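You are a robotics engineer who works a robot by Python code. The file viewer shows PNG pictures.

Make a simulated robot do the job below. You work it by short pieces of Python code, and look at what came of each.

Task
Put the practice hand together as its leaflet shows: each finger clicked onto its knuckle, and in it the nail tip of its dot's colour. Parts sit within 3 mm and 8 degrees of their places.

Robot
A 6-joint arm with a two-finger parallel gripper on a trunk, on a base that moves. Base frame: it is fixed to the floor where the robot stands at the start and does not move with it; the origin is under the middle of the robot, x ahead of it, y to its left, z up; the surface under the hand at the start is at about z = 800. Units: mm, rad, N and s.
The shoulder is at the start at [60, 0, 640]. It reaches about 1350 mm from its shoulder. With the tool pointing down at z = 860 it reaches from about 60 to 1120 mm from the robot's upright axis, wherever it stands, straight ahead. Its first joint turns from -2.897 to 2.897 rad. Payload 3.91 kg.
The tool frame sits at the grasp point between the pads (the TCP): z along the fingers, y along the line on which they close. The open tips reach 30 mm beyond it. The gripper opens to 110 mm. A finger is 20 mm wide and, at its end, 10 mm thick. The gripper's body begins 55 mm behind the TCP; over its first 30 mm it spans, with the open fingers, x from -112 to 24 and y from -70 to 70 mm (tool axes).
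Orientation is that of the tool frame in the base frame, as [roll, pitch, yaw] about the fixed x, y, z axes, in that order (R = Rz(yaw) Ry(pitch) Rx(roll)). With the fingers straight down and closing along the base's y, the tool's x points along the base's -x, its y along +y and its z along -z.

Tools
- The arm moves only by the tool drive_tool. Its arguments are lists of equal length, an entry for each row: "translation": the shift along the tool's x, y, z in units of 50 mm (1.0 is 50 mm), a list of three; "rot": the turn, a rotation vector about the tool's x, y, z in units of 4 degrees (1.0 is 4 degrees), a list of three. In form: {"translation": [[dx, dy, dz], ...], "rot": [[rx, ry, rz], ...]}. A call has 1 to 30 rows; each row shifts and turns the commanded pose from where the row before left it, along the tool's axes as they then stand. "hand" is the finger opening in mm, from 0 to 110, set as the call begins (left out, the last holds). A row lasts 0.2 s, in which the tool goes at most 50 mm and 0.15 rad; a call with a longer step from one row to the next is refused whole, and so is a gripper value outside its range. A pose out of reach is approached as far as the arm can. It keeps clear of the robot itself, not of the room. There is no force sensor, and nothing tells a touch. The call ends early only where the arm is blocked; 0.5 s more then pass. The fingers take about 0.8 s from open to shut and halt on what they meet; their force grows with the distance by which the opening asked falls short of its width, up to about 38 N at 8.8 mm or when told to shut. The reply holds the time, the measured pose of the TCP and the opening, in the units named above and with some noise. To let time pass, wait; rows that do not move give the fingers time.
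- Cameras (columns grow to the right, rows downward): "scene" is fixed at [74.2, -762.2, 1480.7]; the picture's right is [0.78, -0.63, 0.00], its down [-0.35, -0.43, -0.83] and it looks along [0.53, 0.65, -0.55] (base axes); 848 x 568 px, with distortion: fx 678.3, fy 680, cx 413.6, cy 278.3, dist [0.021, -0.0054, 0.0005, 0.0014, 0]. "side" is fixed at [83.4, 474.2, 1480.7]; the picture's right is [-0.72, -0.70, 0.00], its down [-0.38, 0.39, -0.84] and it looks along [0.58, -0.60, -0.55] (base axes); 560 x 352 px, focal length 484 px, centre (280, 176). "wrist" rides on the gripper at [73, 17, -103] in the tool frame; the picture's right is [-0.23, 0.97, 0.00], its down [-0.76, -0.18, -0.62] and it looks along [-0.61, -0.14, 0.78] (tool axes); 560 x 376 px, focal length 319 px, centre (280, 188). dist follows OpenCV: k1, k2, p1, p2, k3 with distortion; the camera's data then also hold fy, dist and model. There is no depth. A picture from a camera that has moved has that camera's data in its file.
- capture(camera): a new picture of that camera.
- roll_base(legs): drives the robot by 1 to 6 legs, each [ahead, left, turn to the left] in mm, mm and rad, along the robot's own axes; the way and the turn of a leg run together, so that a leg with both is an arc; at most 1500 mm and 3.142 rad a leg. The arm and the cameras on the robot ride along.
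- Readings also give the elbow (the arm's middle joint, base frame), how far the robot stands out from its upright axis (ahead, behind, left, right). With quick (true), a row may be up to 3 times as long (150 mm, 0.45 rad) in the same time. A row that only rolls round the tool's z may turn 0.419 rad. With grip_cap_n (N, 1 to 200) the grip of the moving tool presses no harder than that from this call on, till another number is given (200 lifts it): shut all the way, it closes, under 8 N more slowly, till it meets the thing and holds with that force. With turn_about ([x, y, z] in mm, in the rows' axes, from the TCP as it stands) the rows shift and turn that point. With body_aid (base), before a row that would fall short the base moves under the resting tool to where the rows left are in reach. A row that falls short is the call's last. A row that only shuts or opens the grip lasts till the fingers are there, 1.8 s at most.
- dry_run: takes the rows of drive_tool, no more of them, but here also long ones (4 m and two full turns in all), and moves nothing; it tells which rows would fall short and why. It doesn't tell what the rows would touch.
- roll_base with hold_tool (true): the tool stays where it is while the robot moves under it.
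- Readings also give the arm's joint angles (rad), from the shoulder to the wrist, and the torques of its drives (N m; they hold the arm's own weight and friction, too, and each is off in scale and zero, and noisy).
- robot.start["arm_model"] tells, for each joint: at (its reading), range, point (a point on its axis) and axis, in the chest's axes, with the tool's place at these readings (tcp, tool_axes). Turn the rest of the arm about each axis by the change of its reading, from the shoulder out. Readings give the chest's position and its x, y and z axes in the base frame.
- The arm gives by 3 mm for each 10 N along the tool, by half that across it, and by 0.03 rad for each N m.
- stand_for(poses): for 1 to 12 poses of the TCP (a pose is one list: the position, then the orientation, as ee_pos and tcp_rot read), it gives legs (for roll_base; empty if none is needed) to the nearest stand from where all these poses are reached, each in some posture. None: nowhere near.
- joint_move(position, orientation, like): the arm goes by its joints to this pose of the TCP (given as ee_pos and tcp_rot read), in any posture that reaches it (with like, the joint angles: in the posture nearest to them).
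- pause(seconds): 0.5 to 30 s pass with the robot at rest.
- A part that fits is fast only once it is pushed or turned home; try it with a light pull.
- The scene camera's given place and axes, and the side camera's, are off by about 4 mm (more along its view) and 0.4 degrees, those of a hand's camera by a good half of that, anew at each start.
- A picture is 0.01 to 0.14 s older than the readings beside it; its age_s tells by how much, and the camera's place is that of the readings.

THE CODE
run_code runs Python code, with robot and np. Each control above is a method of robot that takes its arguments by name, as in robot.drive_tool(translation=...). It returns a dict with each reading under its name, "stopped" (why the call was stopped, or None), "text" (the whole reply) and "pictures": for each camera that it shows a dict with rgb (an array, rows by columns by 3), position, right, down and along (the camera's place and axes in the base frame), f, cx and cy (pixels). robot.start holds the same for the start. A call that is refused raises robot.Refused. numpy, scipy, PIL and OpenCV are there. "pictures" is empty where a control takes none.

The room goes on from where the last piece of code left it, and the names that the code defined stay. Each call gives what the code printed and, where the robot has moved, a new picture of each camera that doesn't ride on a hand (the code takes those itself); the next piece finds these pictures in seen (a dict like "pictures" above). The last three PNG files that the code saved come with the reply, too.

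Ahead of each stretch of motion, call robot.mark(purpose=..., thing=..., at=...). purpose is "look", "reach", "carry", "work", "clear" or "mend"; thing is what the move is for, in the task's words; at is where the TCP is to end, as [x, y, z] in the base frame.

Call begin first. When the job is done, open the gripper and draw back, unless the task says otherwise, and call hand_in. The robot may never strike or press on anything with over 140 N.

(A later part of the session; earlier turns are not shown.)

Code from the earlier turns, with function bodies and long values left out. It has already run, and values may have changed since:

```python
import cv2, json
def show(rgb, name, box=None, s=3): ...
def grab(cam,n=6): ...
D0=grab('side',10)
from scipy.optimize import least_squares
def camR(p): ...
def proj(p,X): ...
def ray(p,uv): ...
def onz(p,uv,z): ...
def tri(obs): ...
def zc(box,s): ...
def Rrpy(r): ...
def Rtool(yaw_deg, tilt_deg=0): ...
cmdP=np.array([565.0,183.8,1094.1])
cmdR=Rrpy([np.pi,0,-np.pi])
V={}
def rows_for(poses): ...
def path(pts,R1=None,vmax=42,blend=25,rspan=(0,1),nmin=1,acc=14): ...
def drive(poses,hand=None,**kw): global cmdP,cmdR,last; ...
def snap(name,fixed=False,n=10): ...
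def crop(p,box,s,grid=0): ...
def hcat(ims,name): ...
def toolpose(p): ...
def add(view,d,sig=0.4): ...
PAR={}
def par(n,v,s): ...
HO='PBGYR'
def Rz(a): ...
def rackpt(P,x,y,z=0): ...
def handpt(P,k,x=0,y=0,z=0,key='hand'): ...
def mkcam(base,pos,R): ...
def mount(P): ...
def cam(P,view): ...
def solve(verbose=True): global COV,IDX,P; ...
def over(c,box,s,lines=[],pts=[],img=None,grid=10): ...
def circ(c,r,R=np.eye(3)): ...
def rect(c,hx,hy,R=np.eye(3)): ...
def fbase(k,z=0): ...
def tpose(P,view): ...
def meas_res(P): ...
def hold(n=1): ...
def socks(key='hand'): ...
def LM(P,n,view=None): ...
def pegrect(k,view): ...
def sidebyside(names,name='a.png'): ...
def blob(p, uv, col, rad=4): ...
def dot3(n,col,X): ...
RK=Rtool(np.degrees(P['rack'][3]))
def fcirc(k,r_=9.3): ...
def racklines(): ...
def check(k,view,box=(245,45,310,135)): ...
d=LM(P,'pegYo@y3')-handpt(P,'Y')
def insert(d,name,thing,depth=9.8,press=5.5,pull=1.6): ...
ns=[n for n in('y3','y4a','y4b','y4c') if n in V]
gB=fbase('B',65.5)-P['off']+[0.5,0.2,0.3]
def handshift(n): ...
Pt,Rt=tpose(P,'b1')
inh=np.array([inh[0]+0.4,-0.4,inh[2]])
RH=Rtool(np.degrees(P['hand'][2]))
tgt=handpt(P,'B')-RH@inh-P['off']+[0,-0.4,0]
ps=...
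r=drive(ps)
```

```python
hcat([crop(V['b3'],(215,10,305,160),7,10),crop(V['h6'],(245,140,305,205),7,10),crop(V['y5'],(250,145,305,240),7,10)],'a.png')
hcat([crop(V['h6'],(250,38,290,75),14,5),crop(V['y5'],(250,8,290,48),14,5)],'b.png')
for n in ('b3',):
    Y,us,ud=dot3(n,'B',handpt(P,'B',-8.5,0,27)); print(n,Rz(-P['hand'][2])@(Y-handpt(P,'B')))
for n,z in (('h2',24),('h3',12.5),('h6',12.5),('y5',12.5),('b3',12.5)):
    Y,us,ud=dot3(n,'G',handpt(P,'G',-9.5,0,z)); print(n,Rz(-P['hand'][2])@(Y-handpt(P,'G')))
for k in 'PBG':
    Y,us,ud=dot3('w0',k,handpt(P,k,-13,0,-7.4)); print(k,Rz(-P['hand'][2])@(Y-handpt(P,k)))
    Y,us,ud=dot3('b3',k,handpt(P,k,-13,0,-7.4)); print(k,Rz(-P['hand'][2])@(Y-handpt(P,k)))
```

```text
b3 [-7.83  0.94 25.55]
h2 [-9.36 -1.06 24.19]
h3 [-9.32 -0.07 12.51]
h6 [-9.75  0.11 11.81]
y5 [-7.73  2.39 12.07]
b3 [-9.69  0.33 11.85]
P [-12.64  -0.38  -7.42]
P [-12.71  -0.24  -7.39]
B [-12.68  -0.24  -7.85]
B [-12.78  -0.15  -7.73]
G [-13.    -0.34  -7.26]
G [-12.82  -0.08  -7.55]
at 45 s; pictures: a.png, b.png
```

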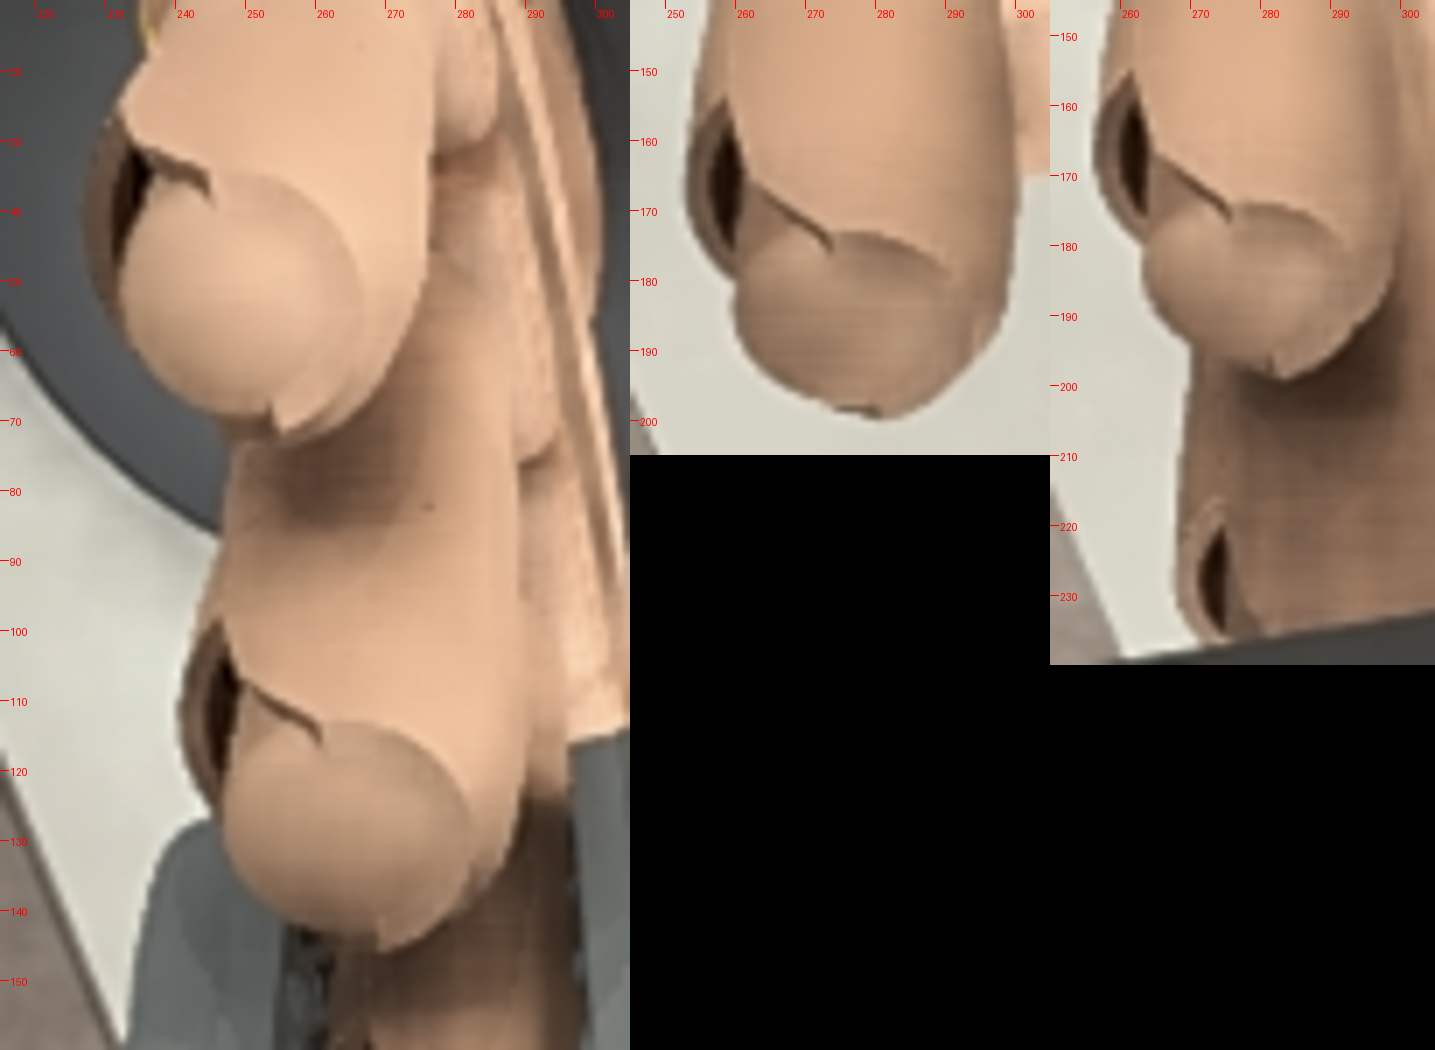

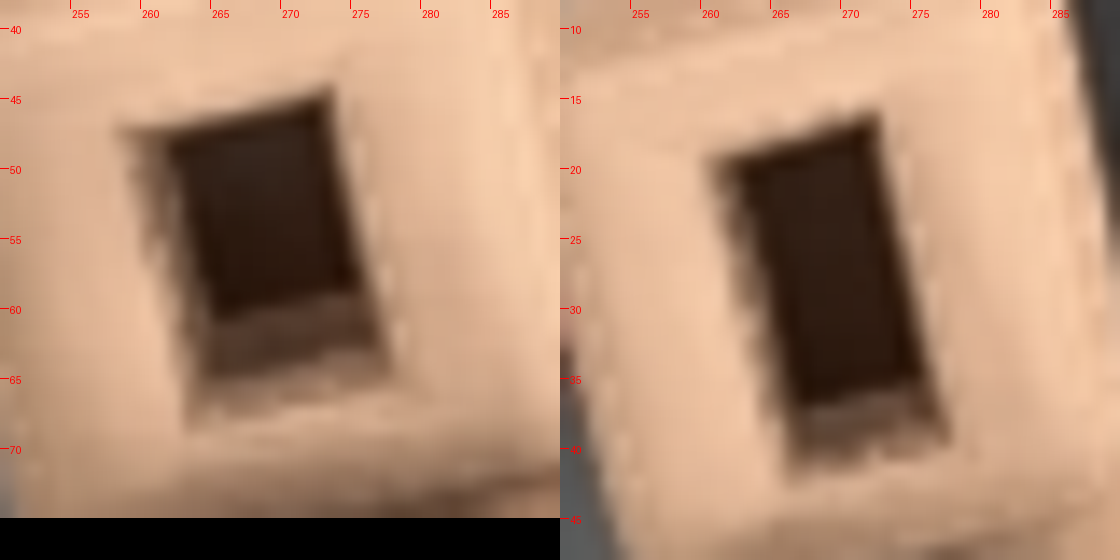

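```python
for k,z in(('G',79),('Y',71)):
    par('k1'+k,handpt(P,k,0,5.5,z-1),4); par('k2'+k,handpt(P,k,0,-5.5,z-1),4); par('lp'+k,handpt(P,k,-6,7,z-13),4)
add('h6',dict(hYa=(258.3,47.2),hYb=(273.7,44.0),hYc=(278.2,65.2),hYd=(263.2,68.8),k1G=(274.0,176.1),lpG=(258.7,153.7)),0.4)
add('y5',dict(hRa=(260.3,19.2),hRb=(272.9,15.6),hRc=(278.0,39.5),hRd=(265.8,42.9),k1Y=(276.0,176.6),lpY=(261.7,155.0),k2Y=(282.0,196.0),lpG=(274.6,216.0)),0.4)
add('b3',dict(k1Y=(245.1,38.7),k2Y=(253.9,67.3),k1G=(261.0,116.7),lpG=(246.6,98.1)),0.4)
add('S',{'pegBd@b3':(297.2,211.3),'pegBc@b3':(300.2,210.5)},0.5)
add('D',{'pegBa@b3':(222.4,250.0),'pegBd@b3':(226.2,247.7)},0.5)
solve()
d=LM(P,'pegBo@b3')-handpt(P,'B'); print('peg-socket',d)
for n in ['k1G','lpG','k1Y','k2Y','lpY']: print(n,Rz(-P['hand'][2])@(P[n]-handpt(P,n[2])))
```

```text
D rms 0.21 max n3 0.52 [0. 0. 0.]
S rms 0.22 max hPo 0.54 [0. 0. 0.]
b1 rms 0.23 max sGb 0.64 [-0.24  0.24  0.93]
b3 rms 0.12 max k1G 0.24 [ 0.53  0.21 -0.2 ]
g1 rms 0.29 max sRa 0.55 [ 0.32 -0.73 -0.64]
h1 rms 0.2 max hYb 0.46 [-0.61  0.48  0.61]
h2 rms 0.22 max hYa 0.5 [-0.51 -0.45  0.01]
h6 rms 0.29 max hYa 0.55 [ 0.41 -0.69 -0.21]
t1 rms 0.23 max n2 0.73 [-0.68 -0.31  0.47]
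t2 rms 0.25 max sBb 0.53 [ 0.61 -0.51 -0.22]
t3 rms 0.31 max sRb 0.53 [ 0.41  0.78 -0.31]
w0 rms 0.28 max hYd 0.61 [ 0.18  0.14 -0.09]
y1 rms 0.23 max sBc 0.57 [-0.87  0.1  -0.32]
y3 rms 0.36 max hRb 0.84 [-0.05  0.76  0.16]
y5 rms 0.18 max lpG 0.36 [ 0.4  -0.03 -0.19]
pad [ 0.45 -0.2   0.27 -0.65 -0.93  0.34 -0.75 -0.13  0.01  0.42  0.56 -0.16]
dm [ 1.01  0.06 -0.3 ] +- [0.38 0.31 0.63]
dr [-0.79  4.51  1.3 ] +- [1.55 1.77 1.24]
Sp [ 4.13  6.33 -4.09] +- [2.18 1.53 2.12]
Sr [-7.04 -3.34  0.74] +- [2.22 2.15 1.49]
Dp [ 3.21 -0.24 -1.58] +- [2.72 0.88 2.6 ]
Dr [-4.28  0.17  2.36] +- [2.45 2.06 3.05]
rack [ 576.09 -401.27  820.35    0.02] +- [0.34 0.38 0.75 0.  ]
rk [124.75  11.6   75.39 104.76  50.14   4.94] +- [0.18 0.1  0.22 0.21 0.08 0.09]
sw [10.76 13.88 13.38 13.3  16.72] +- [0.25 0.33 0.18 0.14 0.19]
hand [553.4  143.92  -0.05] +- [0.28 0.35 0.  ]
hy [-46.01 -22.94  -0.    23.15  52.37] +- [0.25 0.22 0.   0.16 0.23]
hz [957.04 965.98 969.72 964.88 911.76] +- [0.68 0.67 0.66 0.66 0.87]
hw [ 7.83  9.61 12.68 10.98 13.92  8.14] +- [0.31 0.3  0.19 0.11 0.15 0.07]
hxR [-0.07] +- [0.16]
pad [ 9.5  30.01  0.47] +- [0.14 0.54 0.17]
off [-0.95 -0.22  1.42] +- [0.26 0.26 0.26]
pegG [ 1.94 -0.46 77.22  6.78 11.11] +- [0.34 0.18 0.7  0.24 0.51]
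rhG [ 9.   13.16] +- [0.61 0.45]
pegY [-0.07 -0.55 71.93  6.78  9.33] +- [0.35 0.19 0.53 0.16 0.3 ]
pegB [ 0.07 -0.72 77.19  6.66  8.06] +- [0.56 0.5  0.51 0.2  0.29]
k1G [ 553.76  148.18 1047.7 ] +- [0.43 0.93 1.44]
k2G [ 553.3   138.21 1047.71] +- [4. 4. 4.]
lpG [ 548.05  150.81 1033.93] +- [0.39 0.7  1.1 ]
k1Y [ 554.73  170.92 1034.7 ] +- [0.36 0.55 1.04]
k2Y [ 554.45  161.17 1034.75] +- [0.36 0.62 1.06]
lpY [ 549.55  174.33 1022.56] +- [0.89 2.03 3.37]
peg-socket [0.34 0.21 3.32]
k1G [ 0.15  4.27 77.98]
lpG [-5.68  6.62 64.21]
k1Y [ 0.02  3.88 69.82]
k2Y [ 0.21 -5.86 69.86]
lpY [-5.33  7.04 57.68]
at 45 s; pictures: none, as the robot has not moved
```

```python
ok=insert(np.array([0.45,0.4,3.4]),'b4','click ring finger onto its knuckle',depth=10.4,press=5.5,pull=1.8)
ns=[n for n in('b3','b4a','b4b','b4c') if n in V]
hcat([crop(V[n+'_s'],(283,190,313,225),12,10) for n in ns],'a.png')
hcat([crop(V[n+'_d'],(208,228,238,265),12,10) for n in ns],'b.png')
for n in ns[1:]: print(n,Rz(-P['hand'][2])@(dot3(n,'B',handpt(P,'B',-8.5,0,12.5))[0]-handpt(P,'B')))
```

```text
n 5 t 46.5 stop None cmd [ 553.46  120.54 1031.77] meas [553.5, 121.0, 1042.7] err [ 0.04  0.46 10.93] rot err deg [ 0.22 -0.27  0.16] w 16.2 tq [0.37, -7.08, -0.31, -8.81, -0.28, 0.51, -0.04]
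force ~ 22.1
cam in tool (meas) [  71.05   17.16 -102.94]  (cmd) [  71.14   16.51 -114.23] along [-60.83 -14.01  78.13]
resists, stop
b4a [-8.08 -1.08 19.05]
at 47 s; pictures: scene, side, a.png, b.png
```

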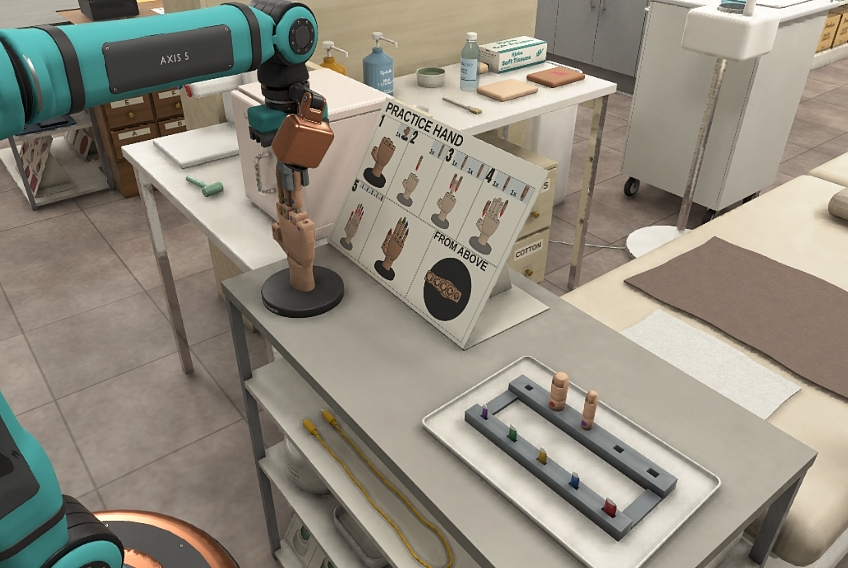

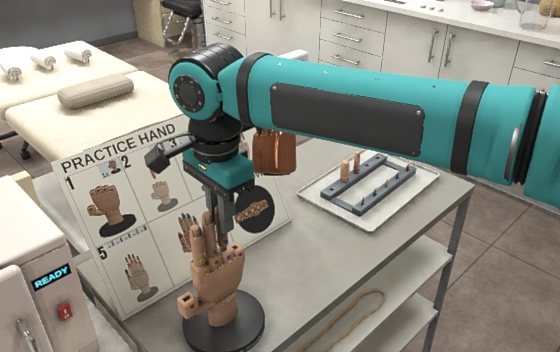

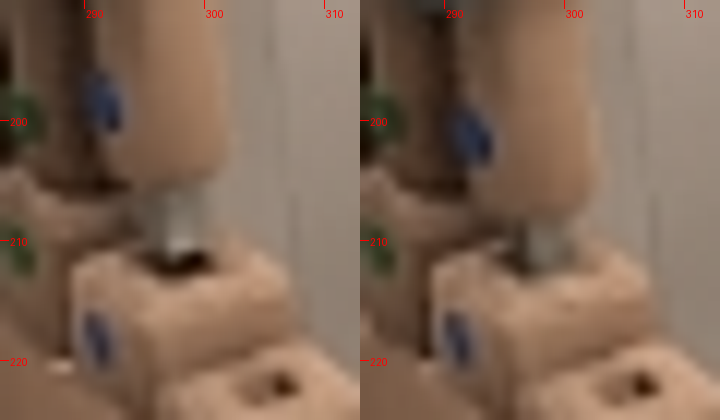

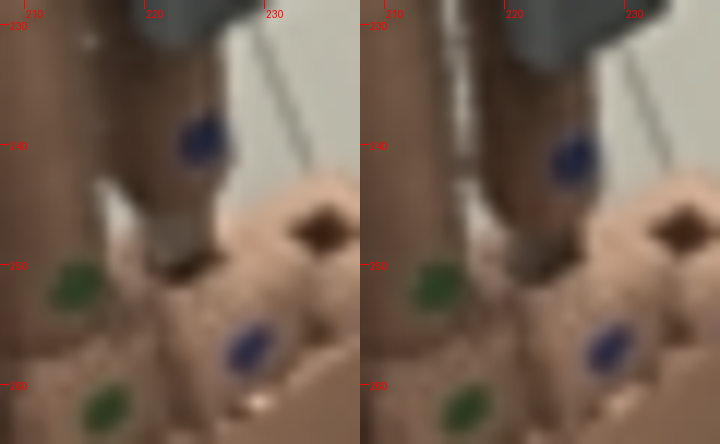

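```python
print(Rz(-P['hand'][2])@(dot3('b4a','B',handpt(P,'B',-8.5,0,22))[0]-handpt(P,'B')), dot3('b4a','B',handpt(P,'B',-8.5,0,22))[1:],dot3('b3','B',handpt(P,'B',-8.5,0,25))[1:])
hcat([crop(V['b3'],(215,10,325,220),5,10),crop(V['b4a'],(215,10,325,220),5,10)],'a.png')
def track(n0,n1,uv,h=7,sr=12):
    A=cv2.cvtColor(V[n0]['rgb'],cv2.COLOR_RGB2GRAY).astype(np.float32); B=cv2.cvtColor(V[n1]['rgb'],cv2.COLOR_RGB2GRAY).astype(np.float32)
    s=6; u,v=int(uv[0]),int(uv[1])
    f=lambda I,hh: cv2.resize(cv2.copyMakeBorder(I,40,40,40,40,cv2.BORDER_REPLICATE)[v-hh+40:v+hh+41,u-hh+40:u+hh+41],None,fx=s,fy=s,interpolation=cv2.INTER_CUBIC)
    m=cv2.matchTemplate(f(B,h+sr),f(A,h),cv2.TM_CCOEFF_NORMED); _,mx,_,(x,y)=cv2.minMaxLoc(m)
    return np.array(uv)+np.array([x,y])/s-sr,round(mx,3)
o={}
for k,uv in dict(k1Y=(245.1,38.7),k2Y=(253.9,67.3),k1G=(261.0,116.7),lpG=(246.6,98.1)).items():
    o[k],q=track('b3','b4a',uv); print(k,o[k]-uv,q)
print('held',track('b3','b4a',(281,176)),track('b3','b4a',(266,157)))
c3=cam(P,'b3')
for k in o: print(k,'apparent shift in base at fixed z+', [ (onz(c3,o[k],P[k][2]+dz)-P[k])[:2] for dz in(3,3.5,4)])
```

```text
[-7.75 -0.71 21.29] (array([292.37, 201.46]), array([226.02, 241.31])) (array([291.66, 198.61]), array([225.08, 239.76]))
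k1Y [-1.17 -2.33] 0.981
k2Y [-0.83 -0.67] 0.99
k1G [-0.17  0.83] 0.971
lpG [-1.    0.17] 0.991
held (array([281., 176.]), 0.993) (array([266.17, 157.33]), 0.944)
k1Y apparent shift in base at fixed z+ [array([0.36, 1.37]), array([0.45, 1.46]), array([0.53, 1.56])]
k2Y apparent shift in base at fixed z+ [array([0.38, 1.14]), array([0.47, 1.28]), array([0.55, 1.42])]
k1G apparent shift in base at fixed z+ [array([0.36, 1.06]), array([0.47, 1.29]), array([0.57, 1.51])]
lpG apparent shift in base at fixed z+ [array([0.26, 1.14]), array([0.37, 1.33]), array([0.49, 1.52])]
at 47 s; pictures: a.png
```

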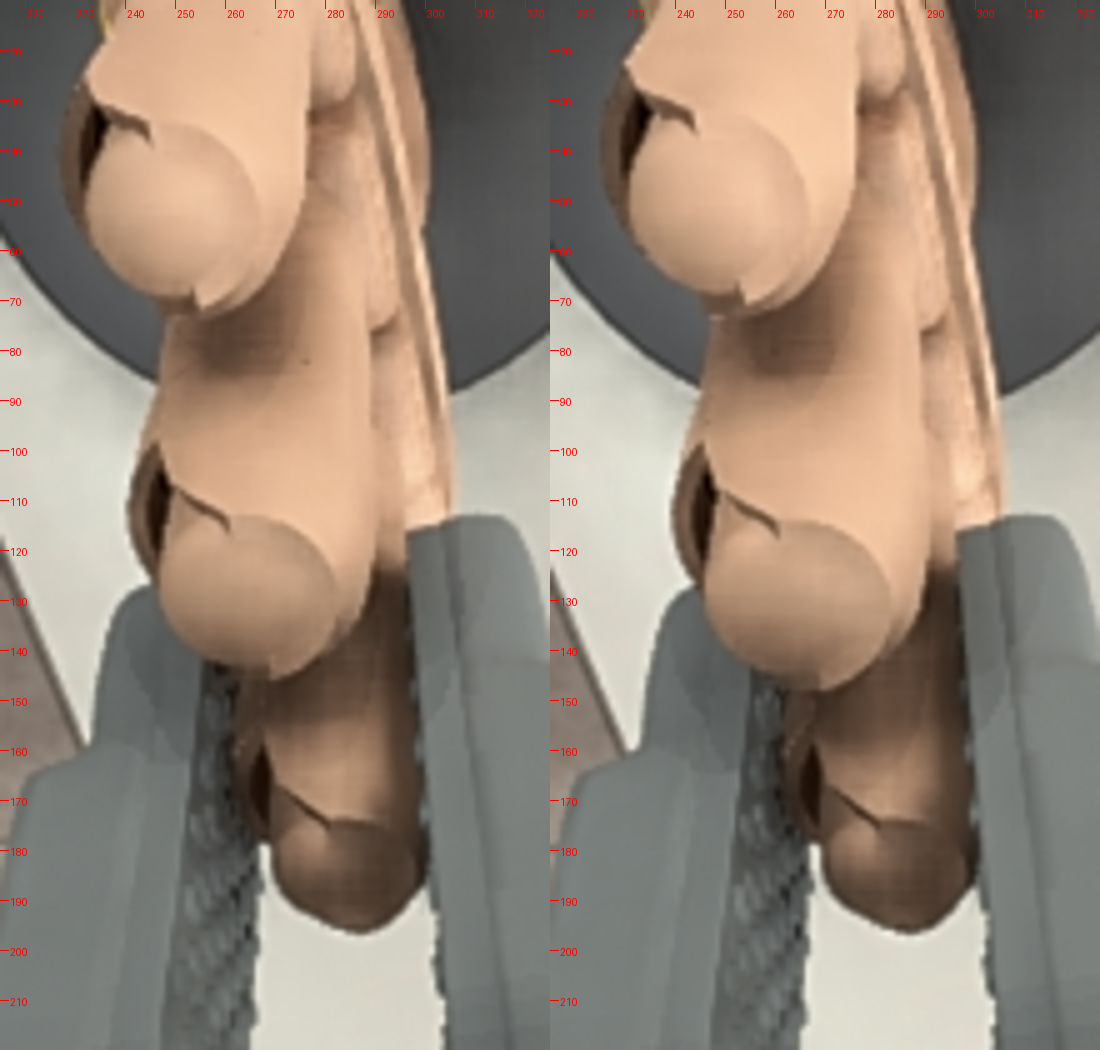

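```python
robot.mark(purpose='mend',thing='ring finger peg on the socket rim',at=[553.3,121.5,1042.6])
b0=cmdP.copy()
r=drive([(b0+[0,0.2,5],cmdR),(b0+[-0.1,0.6,9.5],cmdR),(b0+[-0.15,1.0,10.9],cmdR)])
p=snap('b5',True)
def relmove(n0,n1,feats):
    # tool shift between two same-orientation views from tracked fixed landmarks
    c0=cam(P,n0); Xs=[P[k] if k in P else LM(P,k) for k in feats]; u0=proj(c0,Xs); u1=[]
    for k,u in zip(feats,u0): q,s=track(n0,n1,u); u1.append(q)
    u1=np.array(u1); dc=V[n1]['cmdP']-V[n0]['cmdP']
    def f(d): return np.r_[(proj(c0,np.array(Xs)-d)-u1).ravel()/0.25,(d[2]-dc[2])/0.4]
    s=least_squares(f,dc); print('moved',s.x,'asked',dc,'rms',np.sqrt((s.fun**2).mean())*.25); return s.x
dm_=relmove('b3','b5',['k1Y','k2Y','k1G','lpG'])
print('model peg-socket',LM(P,'pegBo@b3')-handpt(P,'B')+dm_)
print('dot',Rz(-P['hand'][2])@(dot3('b5','B',handpt(P,'B',-8.5,0,23))[0]-handpt(P,'B'))-[-8.4,0.2,22.1])
ns=['b3','b4a','b5']
hcat([crop(V[n+'_s'],(288,200,306,218),24,5) for n in ns],'a.png')
hcat([crop(V[n+'_d'],(214,238,232,256),24,5) for n in ns],'b.png')
```

```text
n 3 t 47.7 stop None cmd [ 553.31  121.54 1042.67] meas [550.8, 120.6, 1043.3] err [-2.51 -0.94  0.63] rot err deg [0.06 0.15 0.16] w 16.2 tq [-0.36, -16.69, -0.27, -20.14, -0.09, 0.26, 0.0]
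cam in tool (meas) [  74.68   19.24 -104.58]  (cmd) [  73.56   16.84 -105.23] along [-60.76 -14.07  78.17]
moved [-1.35 -0.7  -2.69] asked [-0.6  0.6 -2.6] rms 0.13521400207507814
model peg-socket [-1.02 -0.49  0.64]
dot [-0.53 -0.08  0.85]
at 48 s; pictures: scene, side, a.png, b.png
```

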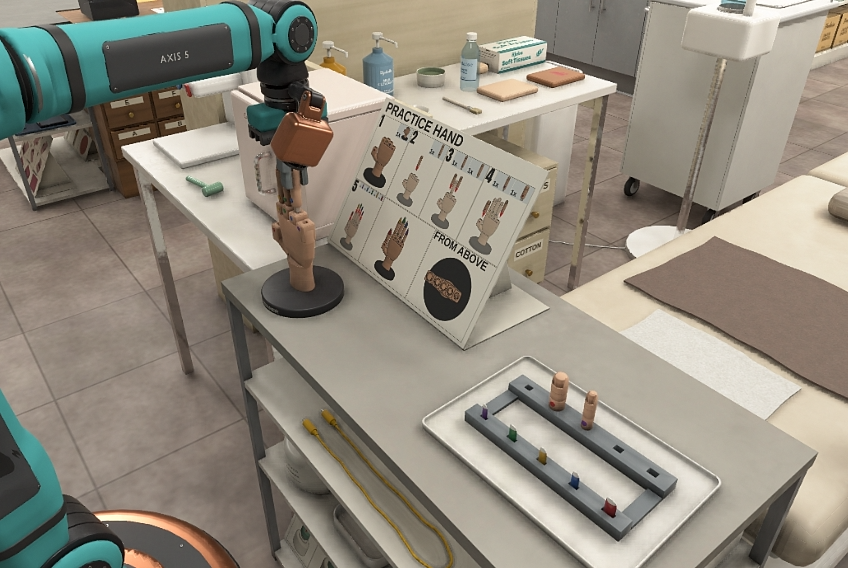

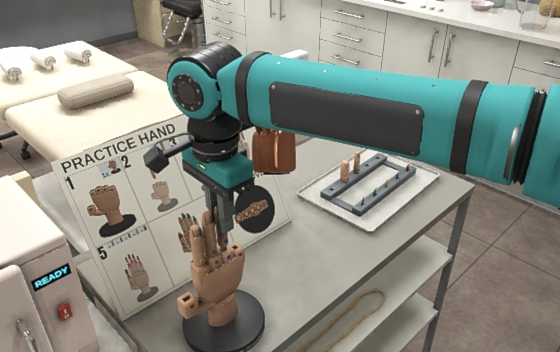

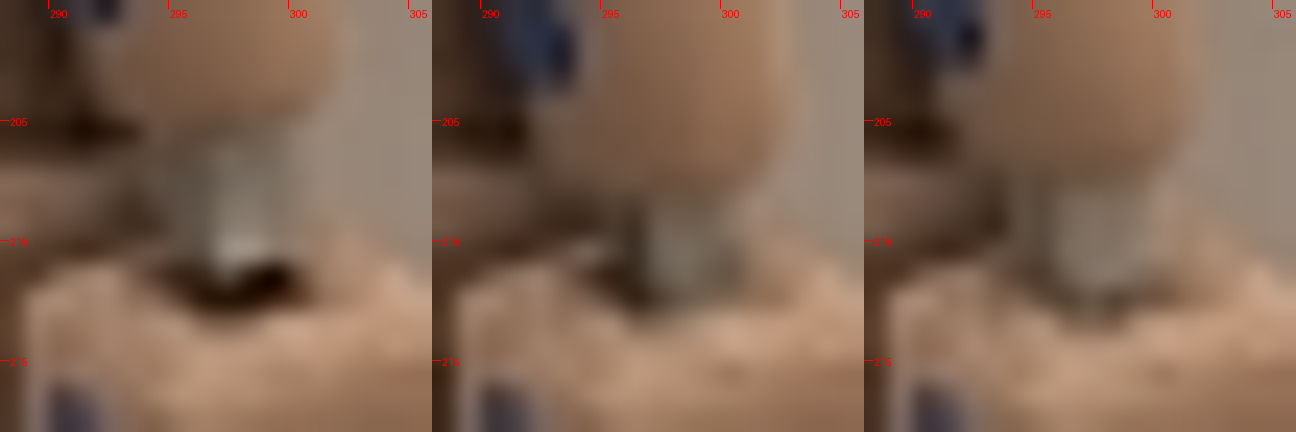

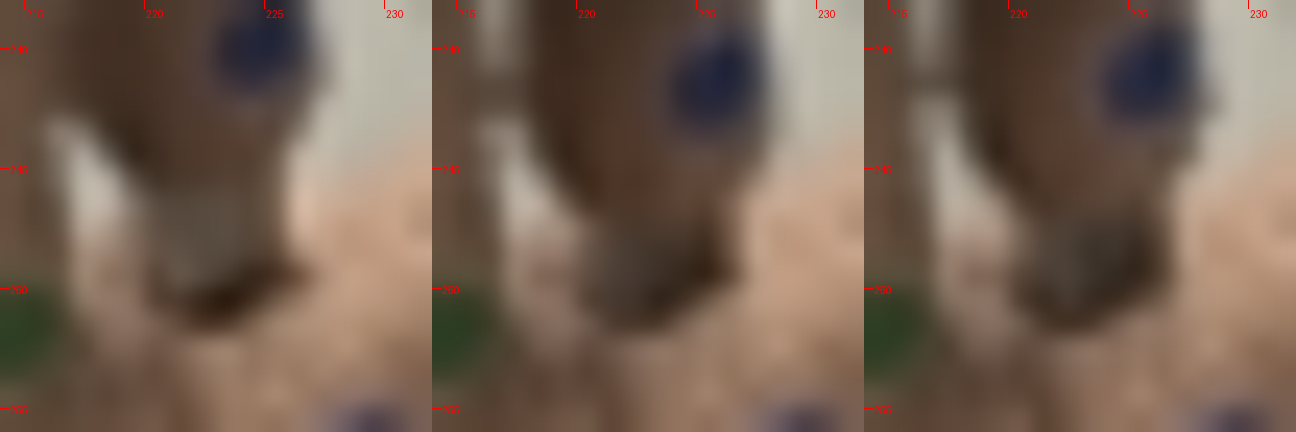

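```python
def insert2(d,name,thing,depth=10.4,press=5.5,pull=1.8,probe=3.0):
    t0=last['joint torques'][3]
    b0=cmdP-[d[0],d[1],0]; seat=b0-[0,0,d[2]+depth]
    robot.mark(purpose='work',thing=thing,at=seat.round().tolist())
    zs=[max(d[2]-1,0.4),d[2]+1,d[2]+probe]
    r=drive([(b0-[0,0,z],cmdR) for z in zs])
    F=(r['joint torques'][3]-t0)/0.5; print('force ~',round(F,1))
    snap(name+'a',True)
    if F>3.5: print('resists, stop'); return False
    r=drive([(seat-[0,0,z],cmdR) for z in (-3.5,0,press/2,press,press)]); print('force ~',round((r['joint torques'][3]-t0)/0.5,1))
    snap(name+'b',True)
    r=drive([(seat+[0,0,z],cmdR) for z in (-press/2,0,pull)]); print('force ~',round((r['joint torques'][3]-t0)/0.5,1))
    snap(name+'c',True)
    return True
ok=insert2(np.array([-0.35,-0.2,0.9]),'b6','click ring finger onto its knuckle')
ns=[n for n in('b5','b6a','b6b','b6c') if n in V]
hcat([crop(V[n+'_s'],(283,190,313,225),12,10) for n in ns],'a.png')
hcat([crop(V[n+'_d'],(208,228,238,265),12,10) for n in ns],'b.png')
for n,z in zip(ns[1:],(19,12,12)): print(n,Rz(-P['hand'][2])@(dot3(n,'B',handpt(P,'B',-8.5,0,z))[0]-handpt(P,'B')))
relmove('b3','b6a',['k1Y','k2Y','k1G','lpG'])
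```

```text
n 3 t 48.6 stop None cmd [ 553.66  121.74 1038.77] meas [552.8, 121.3, 1040.0] err [-0.86 -0.44  1.23] rot err deg [ 0.05 -0.15  0.16] w 16.2 tq [-0.43, -17.48, -0.06, -19.64, -0.08, 0.42, -0.02]
force ~ 1.0
cam in tool (meas) [  71.73   16.61 -102.99]  (cmd) [  71.18   15.3  -104.33] along [-60.69 -14.17  78.2 ]
n 5 t 49.7 stop None cmd [ 553.66  121.74 1025.87] meas [552.0, 121.2, 1032.5] err [-1.66 -0.54  6.63] rot err deg [-0.02 -0.49  0.1 ] w 16.2 tq [0.61, -8.98, -0.37, -13.84, -0.12, -0.64, -0.09]
force ~ 12.6
cam in tool (meas) [  72.45   17.42 -103.15]  (cmd) [  71.86   14.77 -109.93] along [-60.65 -14.33  78.21]
n 3 t 50.5 stop None cmd [ 553.66  121.74 1033.17] meas [552.1, 121.1, 1032.5] err [-1.56 -0.64 -0.67] rot err deg [ 0.1  -0.27  0.05] w 16.2 tq [1.18, -17.22, -0.15, -22.33, -0.41, -0.18, -0.05]
force ~ -4.4
cam in tool (meas) [  72.68   17.03 -103.18]  (cmd) [  71.77   14.97 -102.73] along [-60.78 -14.02  78.17]
b6a [-8.47  0.14 19.35]
b6b [-8.14  0.02 11.41]
b6c [-8.11 -0.01 11.51]
moved [-1.04 -0.77 -6.49] asked [-0.25  0.8  -6.5 ] rms 0.07935875627188242
at 51 s; pictures: scene, side, a.png, b.png
```

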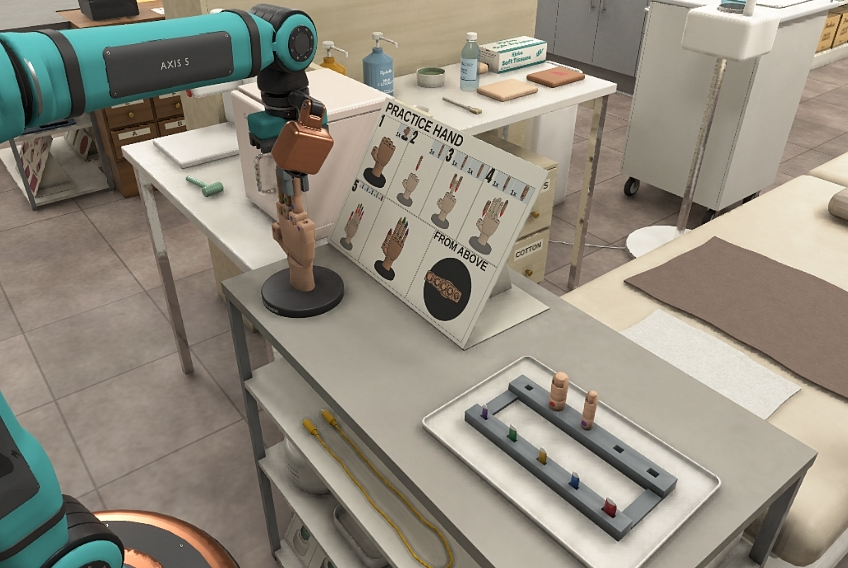

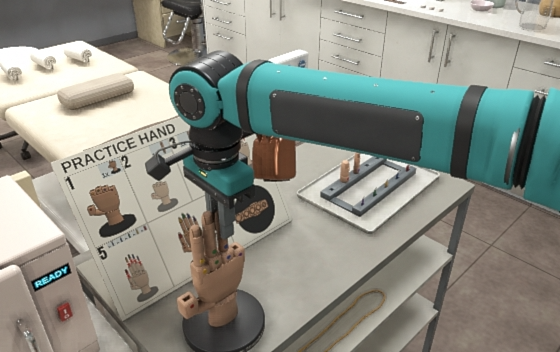

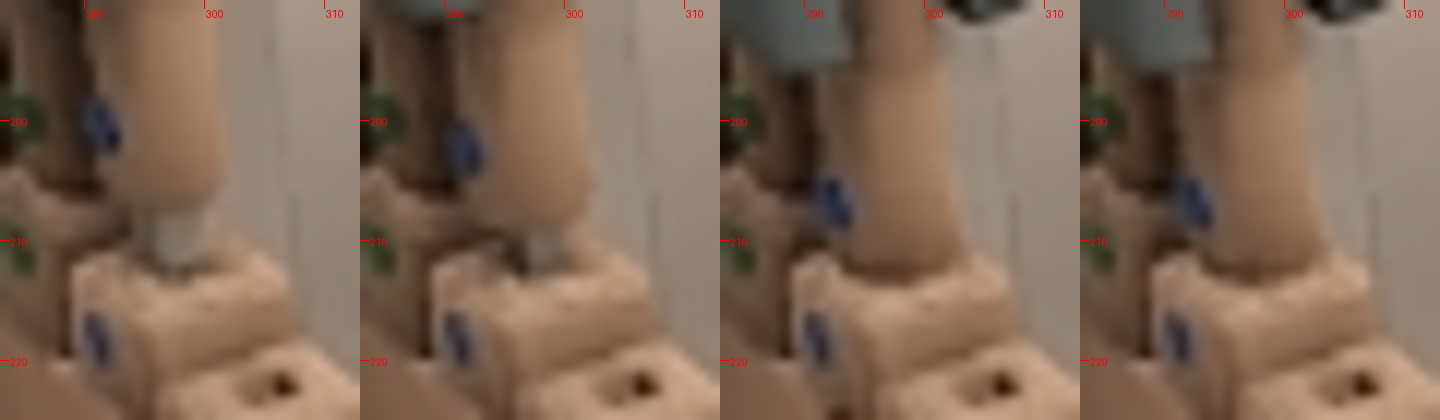

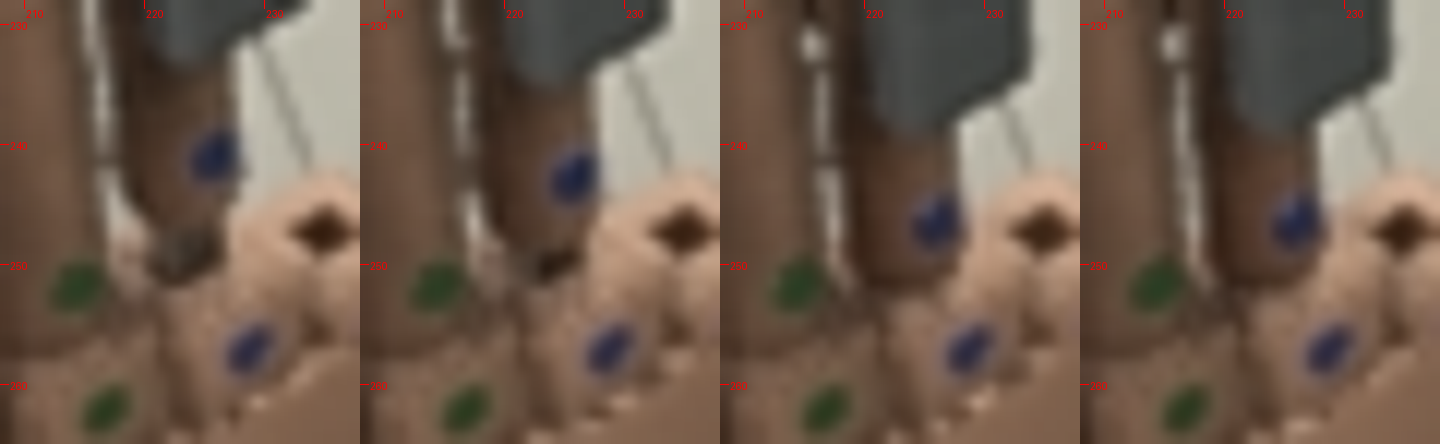

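```python
robot.mark(purpose='clear',thing='ring finger (blue dot)',at=cmdP.round().tolist())
r=drive(hold(1),hand=40)
p=snap('b7',True)
gP=fbase('P',53)-P['off']+[0.5,0,0]
robot.mark(purpose='reach',thing='little finger (purple dot)',at=gP.round().tolist())
ps=path([cmdP+[0,-45,35],[gP[0],gP[1]+10,950],[gP[0],gP[1],920],gP],RK,vmax=45,blend=[25,30,12],rspan=(.15,.8),acc=11)
r=drive(ps)
p=snap('p1',True)
over(cam(P,'p1'),(40,0,350,230),5,fcirc('P',7.5)+racklines()).save('a.png')
hcat([crop(V['b7'],(210,0,340,250),5,10),crop(V['p1_d'],(170,200,255,325),8,10)],'b.png')
handshift('p1')
```

```text
n 1 t 51.3 stop None cmd [ 553.66  121.74 1033.17] meas [552.7, 121.4, 1035.3] err [-0.96 -0.34  2.13] rot err deg [ 0.04 -0.27  0.05] w 40.5 tq [-0.52, -17.05, -0.19, -20.07, -0.06, 0.23, 0.0]
cam in tool (meas) [  72.69   17.22 -102.45]  (cmd) [  72.21   15.75 -104.73] along [-60.63 -14.12  78.27]
n 18 t 56.0 stop None cmd [ 667.59 -398.96  871.93] meas [665.9, -399.2, 873.8] err [-1.69 -0.24  1.87] rot err deg [ 0.23 -0.2  -0.21] w 40.5 tq [-0.45, -40.1, -0.01, -19.33, -0.12, 0.13, -0.01]
cam in tool (meas) [  72.22   16.36 -103.85]  (cmd) [  71.55   14.54 -106.07] along [-60.86 -14.1   78.09]
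P [-0.03  0.02] B [-0.08 -0.05] G [-0.18  0.  ] Y [-0.13  0.1 ] R [-0.1  -0.01]
at 56 s; pictures: scene, side, a.png, b.png
```

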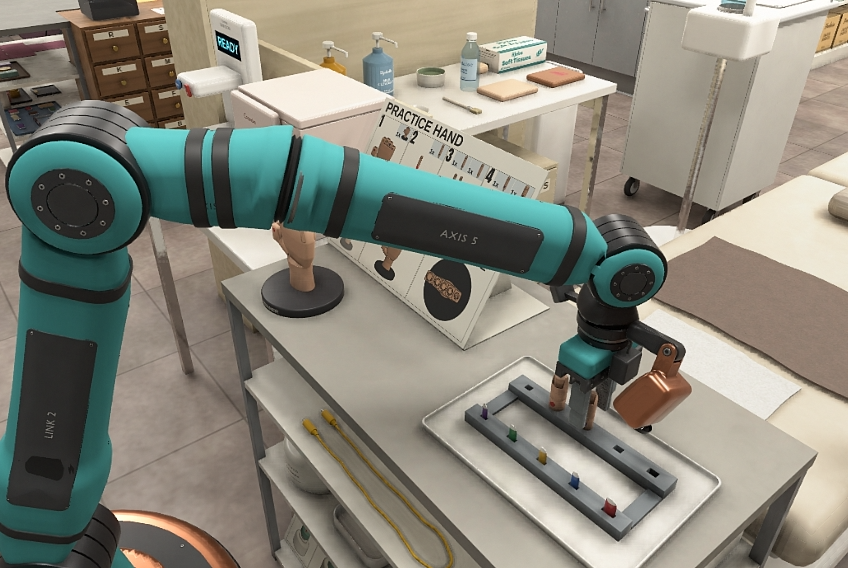

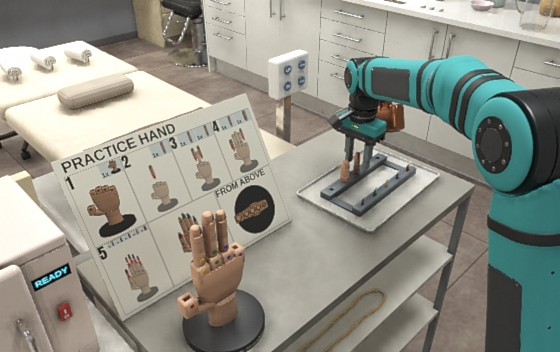

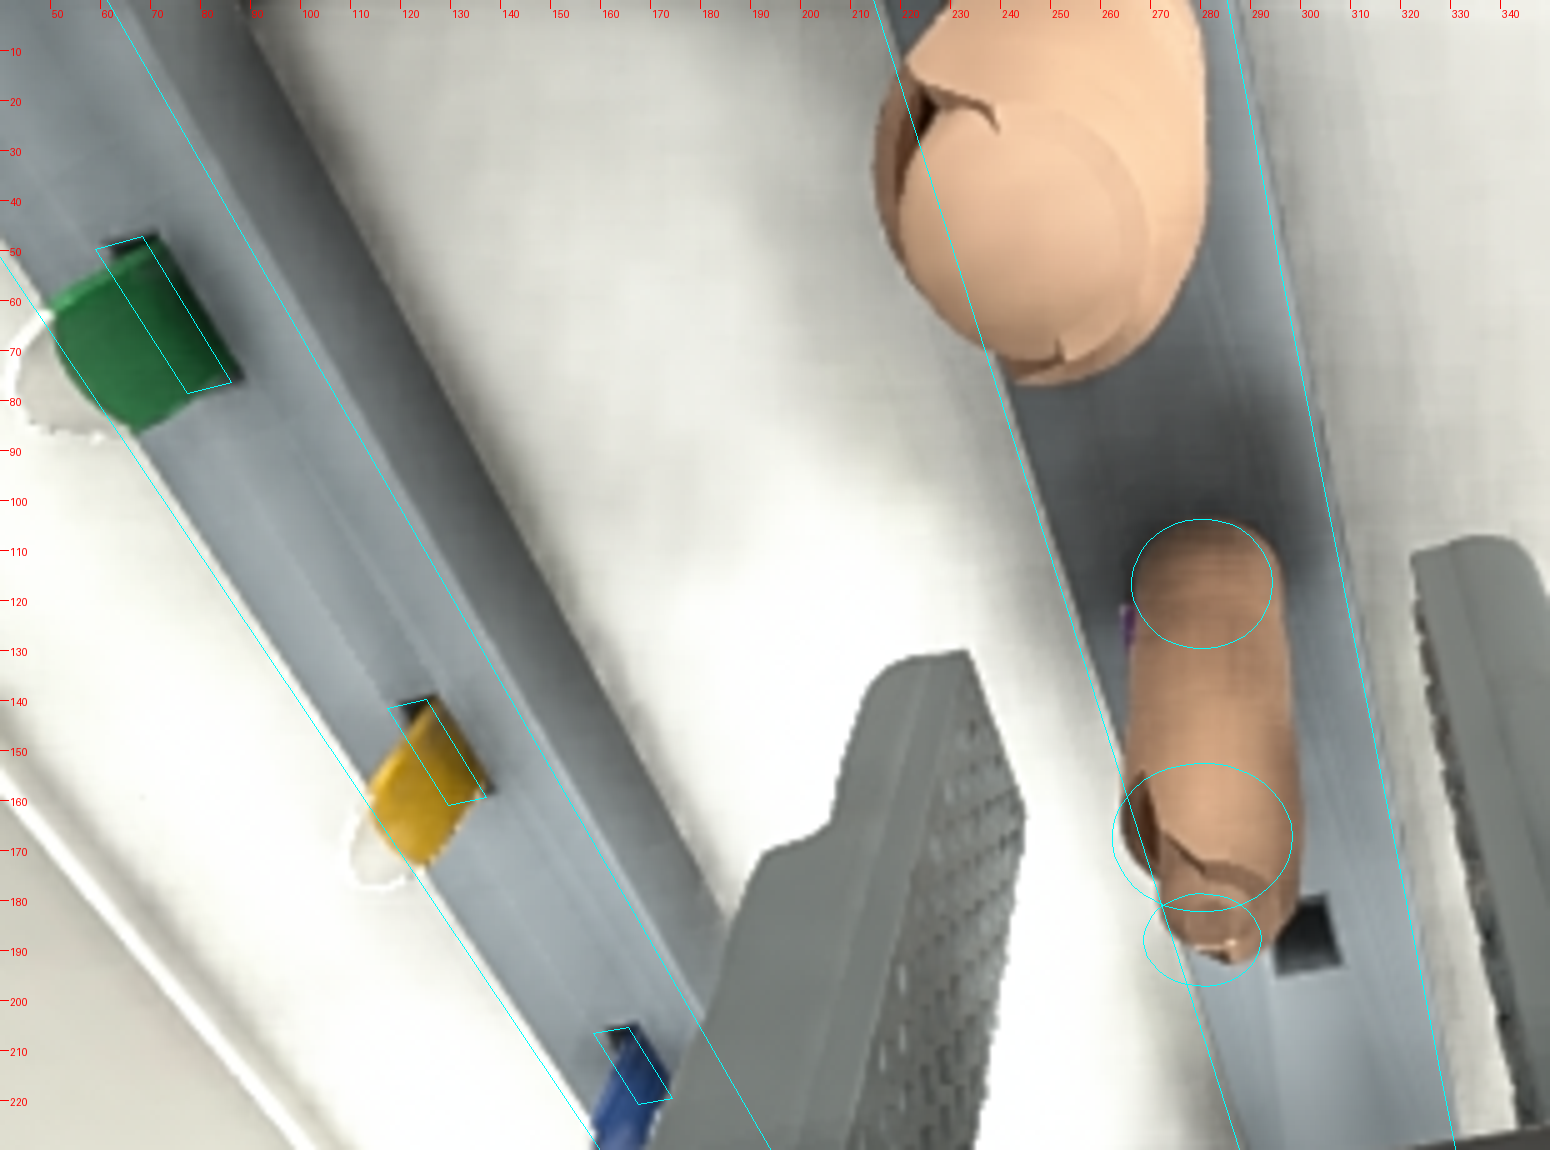

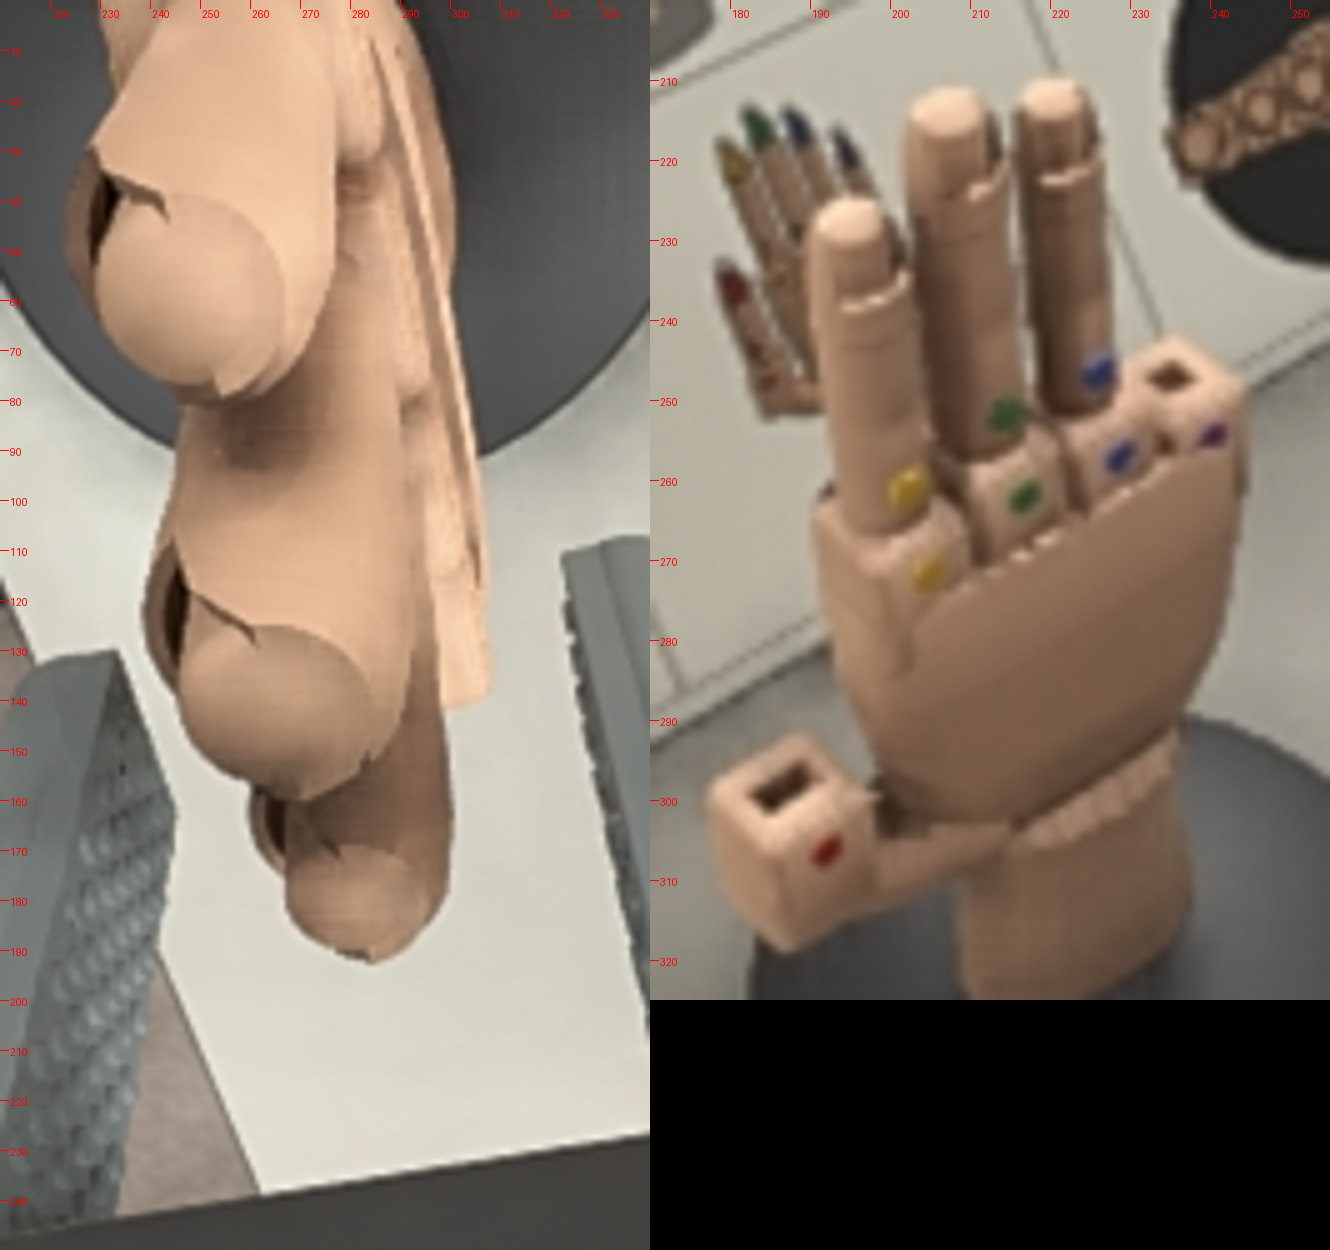

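```python
par('rhY',[9,11.5],2)
add('p1',dict(sGa=(61.6,49.0),sGb=(71.0,46.4),sGc=(89.2,75.8),sYa=(119.6,140.4),sYb=(127.4,138.6),sYc=(139.2,158.8),sBa=(161.0,205.8),sBb=(167.8,204.4),rYb=(305.0,179.0),rYc=(308.4,193.4),rYd=(296.0,195.6)),0.45)
solve(False); Pt,Rt=tpose(P,'p1'); inh=Rt.T@(fbase('P')-Pt); print(P['v_p1'],inh,P['dm'],P['dr']*1000,P['off'],np.degrees(P['rack'][3]),P['rhY'])
r=drive([(cmdP+[0.5,0,0],cmdR)]*2,hand=0)
p=snap('p2')
hcat([over(cam(P,'p1'),(220,70,340,220),6,fcirc('P',7.5)),crop(V['p2'],(220,70,340,220),6,10)],'c.png')
assert 11<r['width']<18
inh=np.array([inh[0]+0.4,-0.5,inh[2]])
RH=Rtool(np.degrees(P['hand'][2])-0.2)
tgt=handpt(P,'P')-RH@inh-P['off']+[0,0,0]; print(tgt)
robot.mark(purpose='carry',thing='little finger (purple dot) to its knuckle',at=tgt.round().tolist())
ps=path([[cmdP[0],cmdP[1],975],[tgt[0],tgt[1]-45,1060],[tgt[0],tgt[1]-3,1055],tgt+[0,0,14]],RH,vmax=45,blend=[30,25,18],rspan=(.2,.7),acc=9)
print(np.array([q[0] for q in ps])[:7])
r=drive(ps)
p=snap('p3',True)
par('pegP',[inh[0],-0.5,inh[2]+10.3,6.7,6.3],[1,1,0.6,.2,.3]); P['pegP']=PAR['pegP'][0]
check('P','p3',(235,45,300,135))
def dotoff(n,k,z,r_): return Rz(-P['hand'][2])@(dot3(n,k,handpt(P,k,-r_,0,z))[0]-handpt(P,k))-[-r_,0,0]
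print('dot',dotoff('p3','P',25.5,7.2))
```

```text
[-0.82 -0.03  0.7  -0.    0.   -0.  ] [-0.18  0.26 53.87] [ 1.06 -0.02 -0.36] [-0.74  4.08  0.74] [-1.02 -0.25  1.48] 1.3295190329481184 [ 8.11 11.66]
n 2 t 57.0 stop None cmd [ 668.09 -398.96  871.93] meas [666.6, -399.7, 874.7] err [-1.49 -0.74  2.77] rot err deg [ 0.35 -0.08 -0.21] w 14.4 tq [0.12, -38.83, -0.47, -18.83, 0.03, -0.27, -0.03]
cam in tool (meas) [  72.6    17.35 -103.04]  (cmd) [  71.22   15.94 -106.27] along [-60.89 -14.08  78.06]
[ 552.62   97.94 1009.45]
[[ 668.09 -398.96  878.12]
 [ 668.09 -398.96  893.14]
 [ 668.09 -398.96  917.  ]
 [ 668.04 -398.76  949.7 ]
 [ 661.92 -374.81  979.33]
 [ 651.17 -332.73  987.46]
 [ 640.4  -290.61  995.38]]
n 19 t 62.0 stop None cmd [ 552.62   97.94 1023.45] meas [551.3, 98.1, 1024.6] err [-1.32  0.16  1.15] rot err deg [-0.06  0.04 -0.07] w 14.4 tq [0.35, -16.54, -0.11, -19.69, -0.05, 0.1, -0.07]
cam in tool (meas) [  71.44   17.42 -102.38]  (cmd) [  71.61   16.24 -103.45] along [-60.68 -14.04  78.24]
dot [-0.09  0.87 24.71]
at 62 s; pictures: scene, side, c.png, a.png, b.png
```

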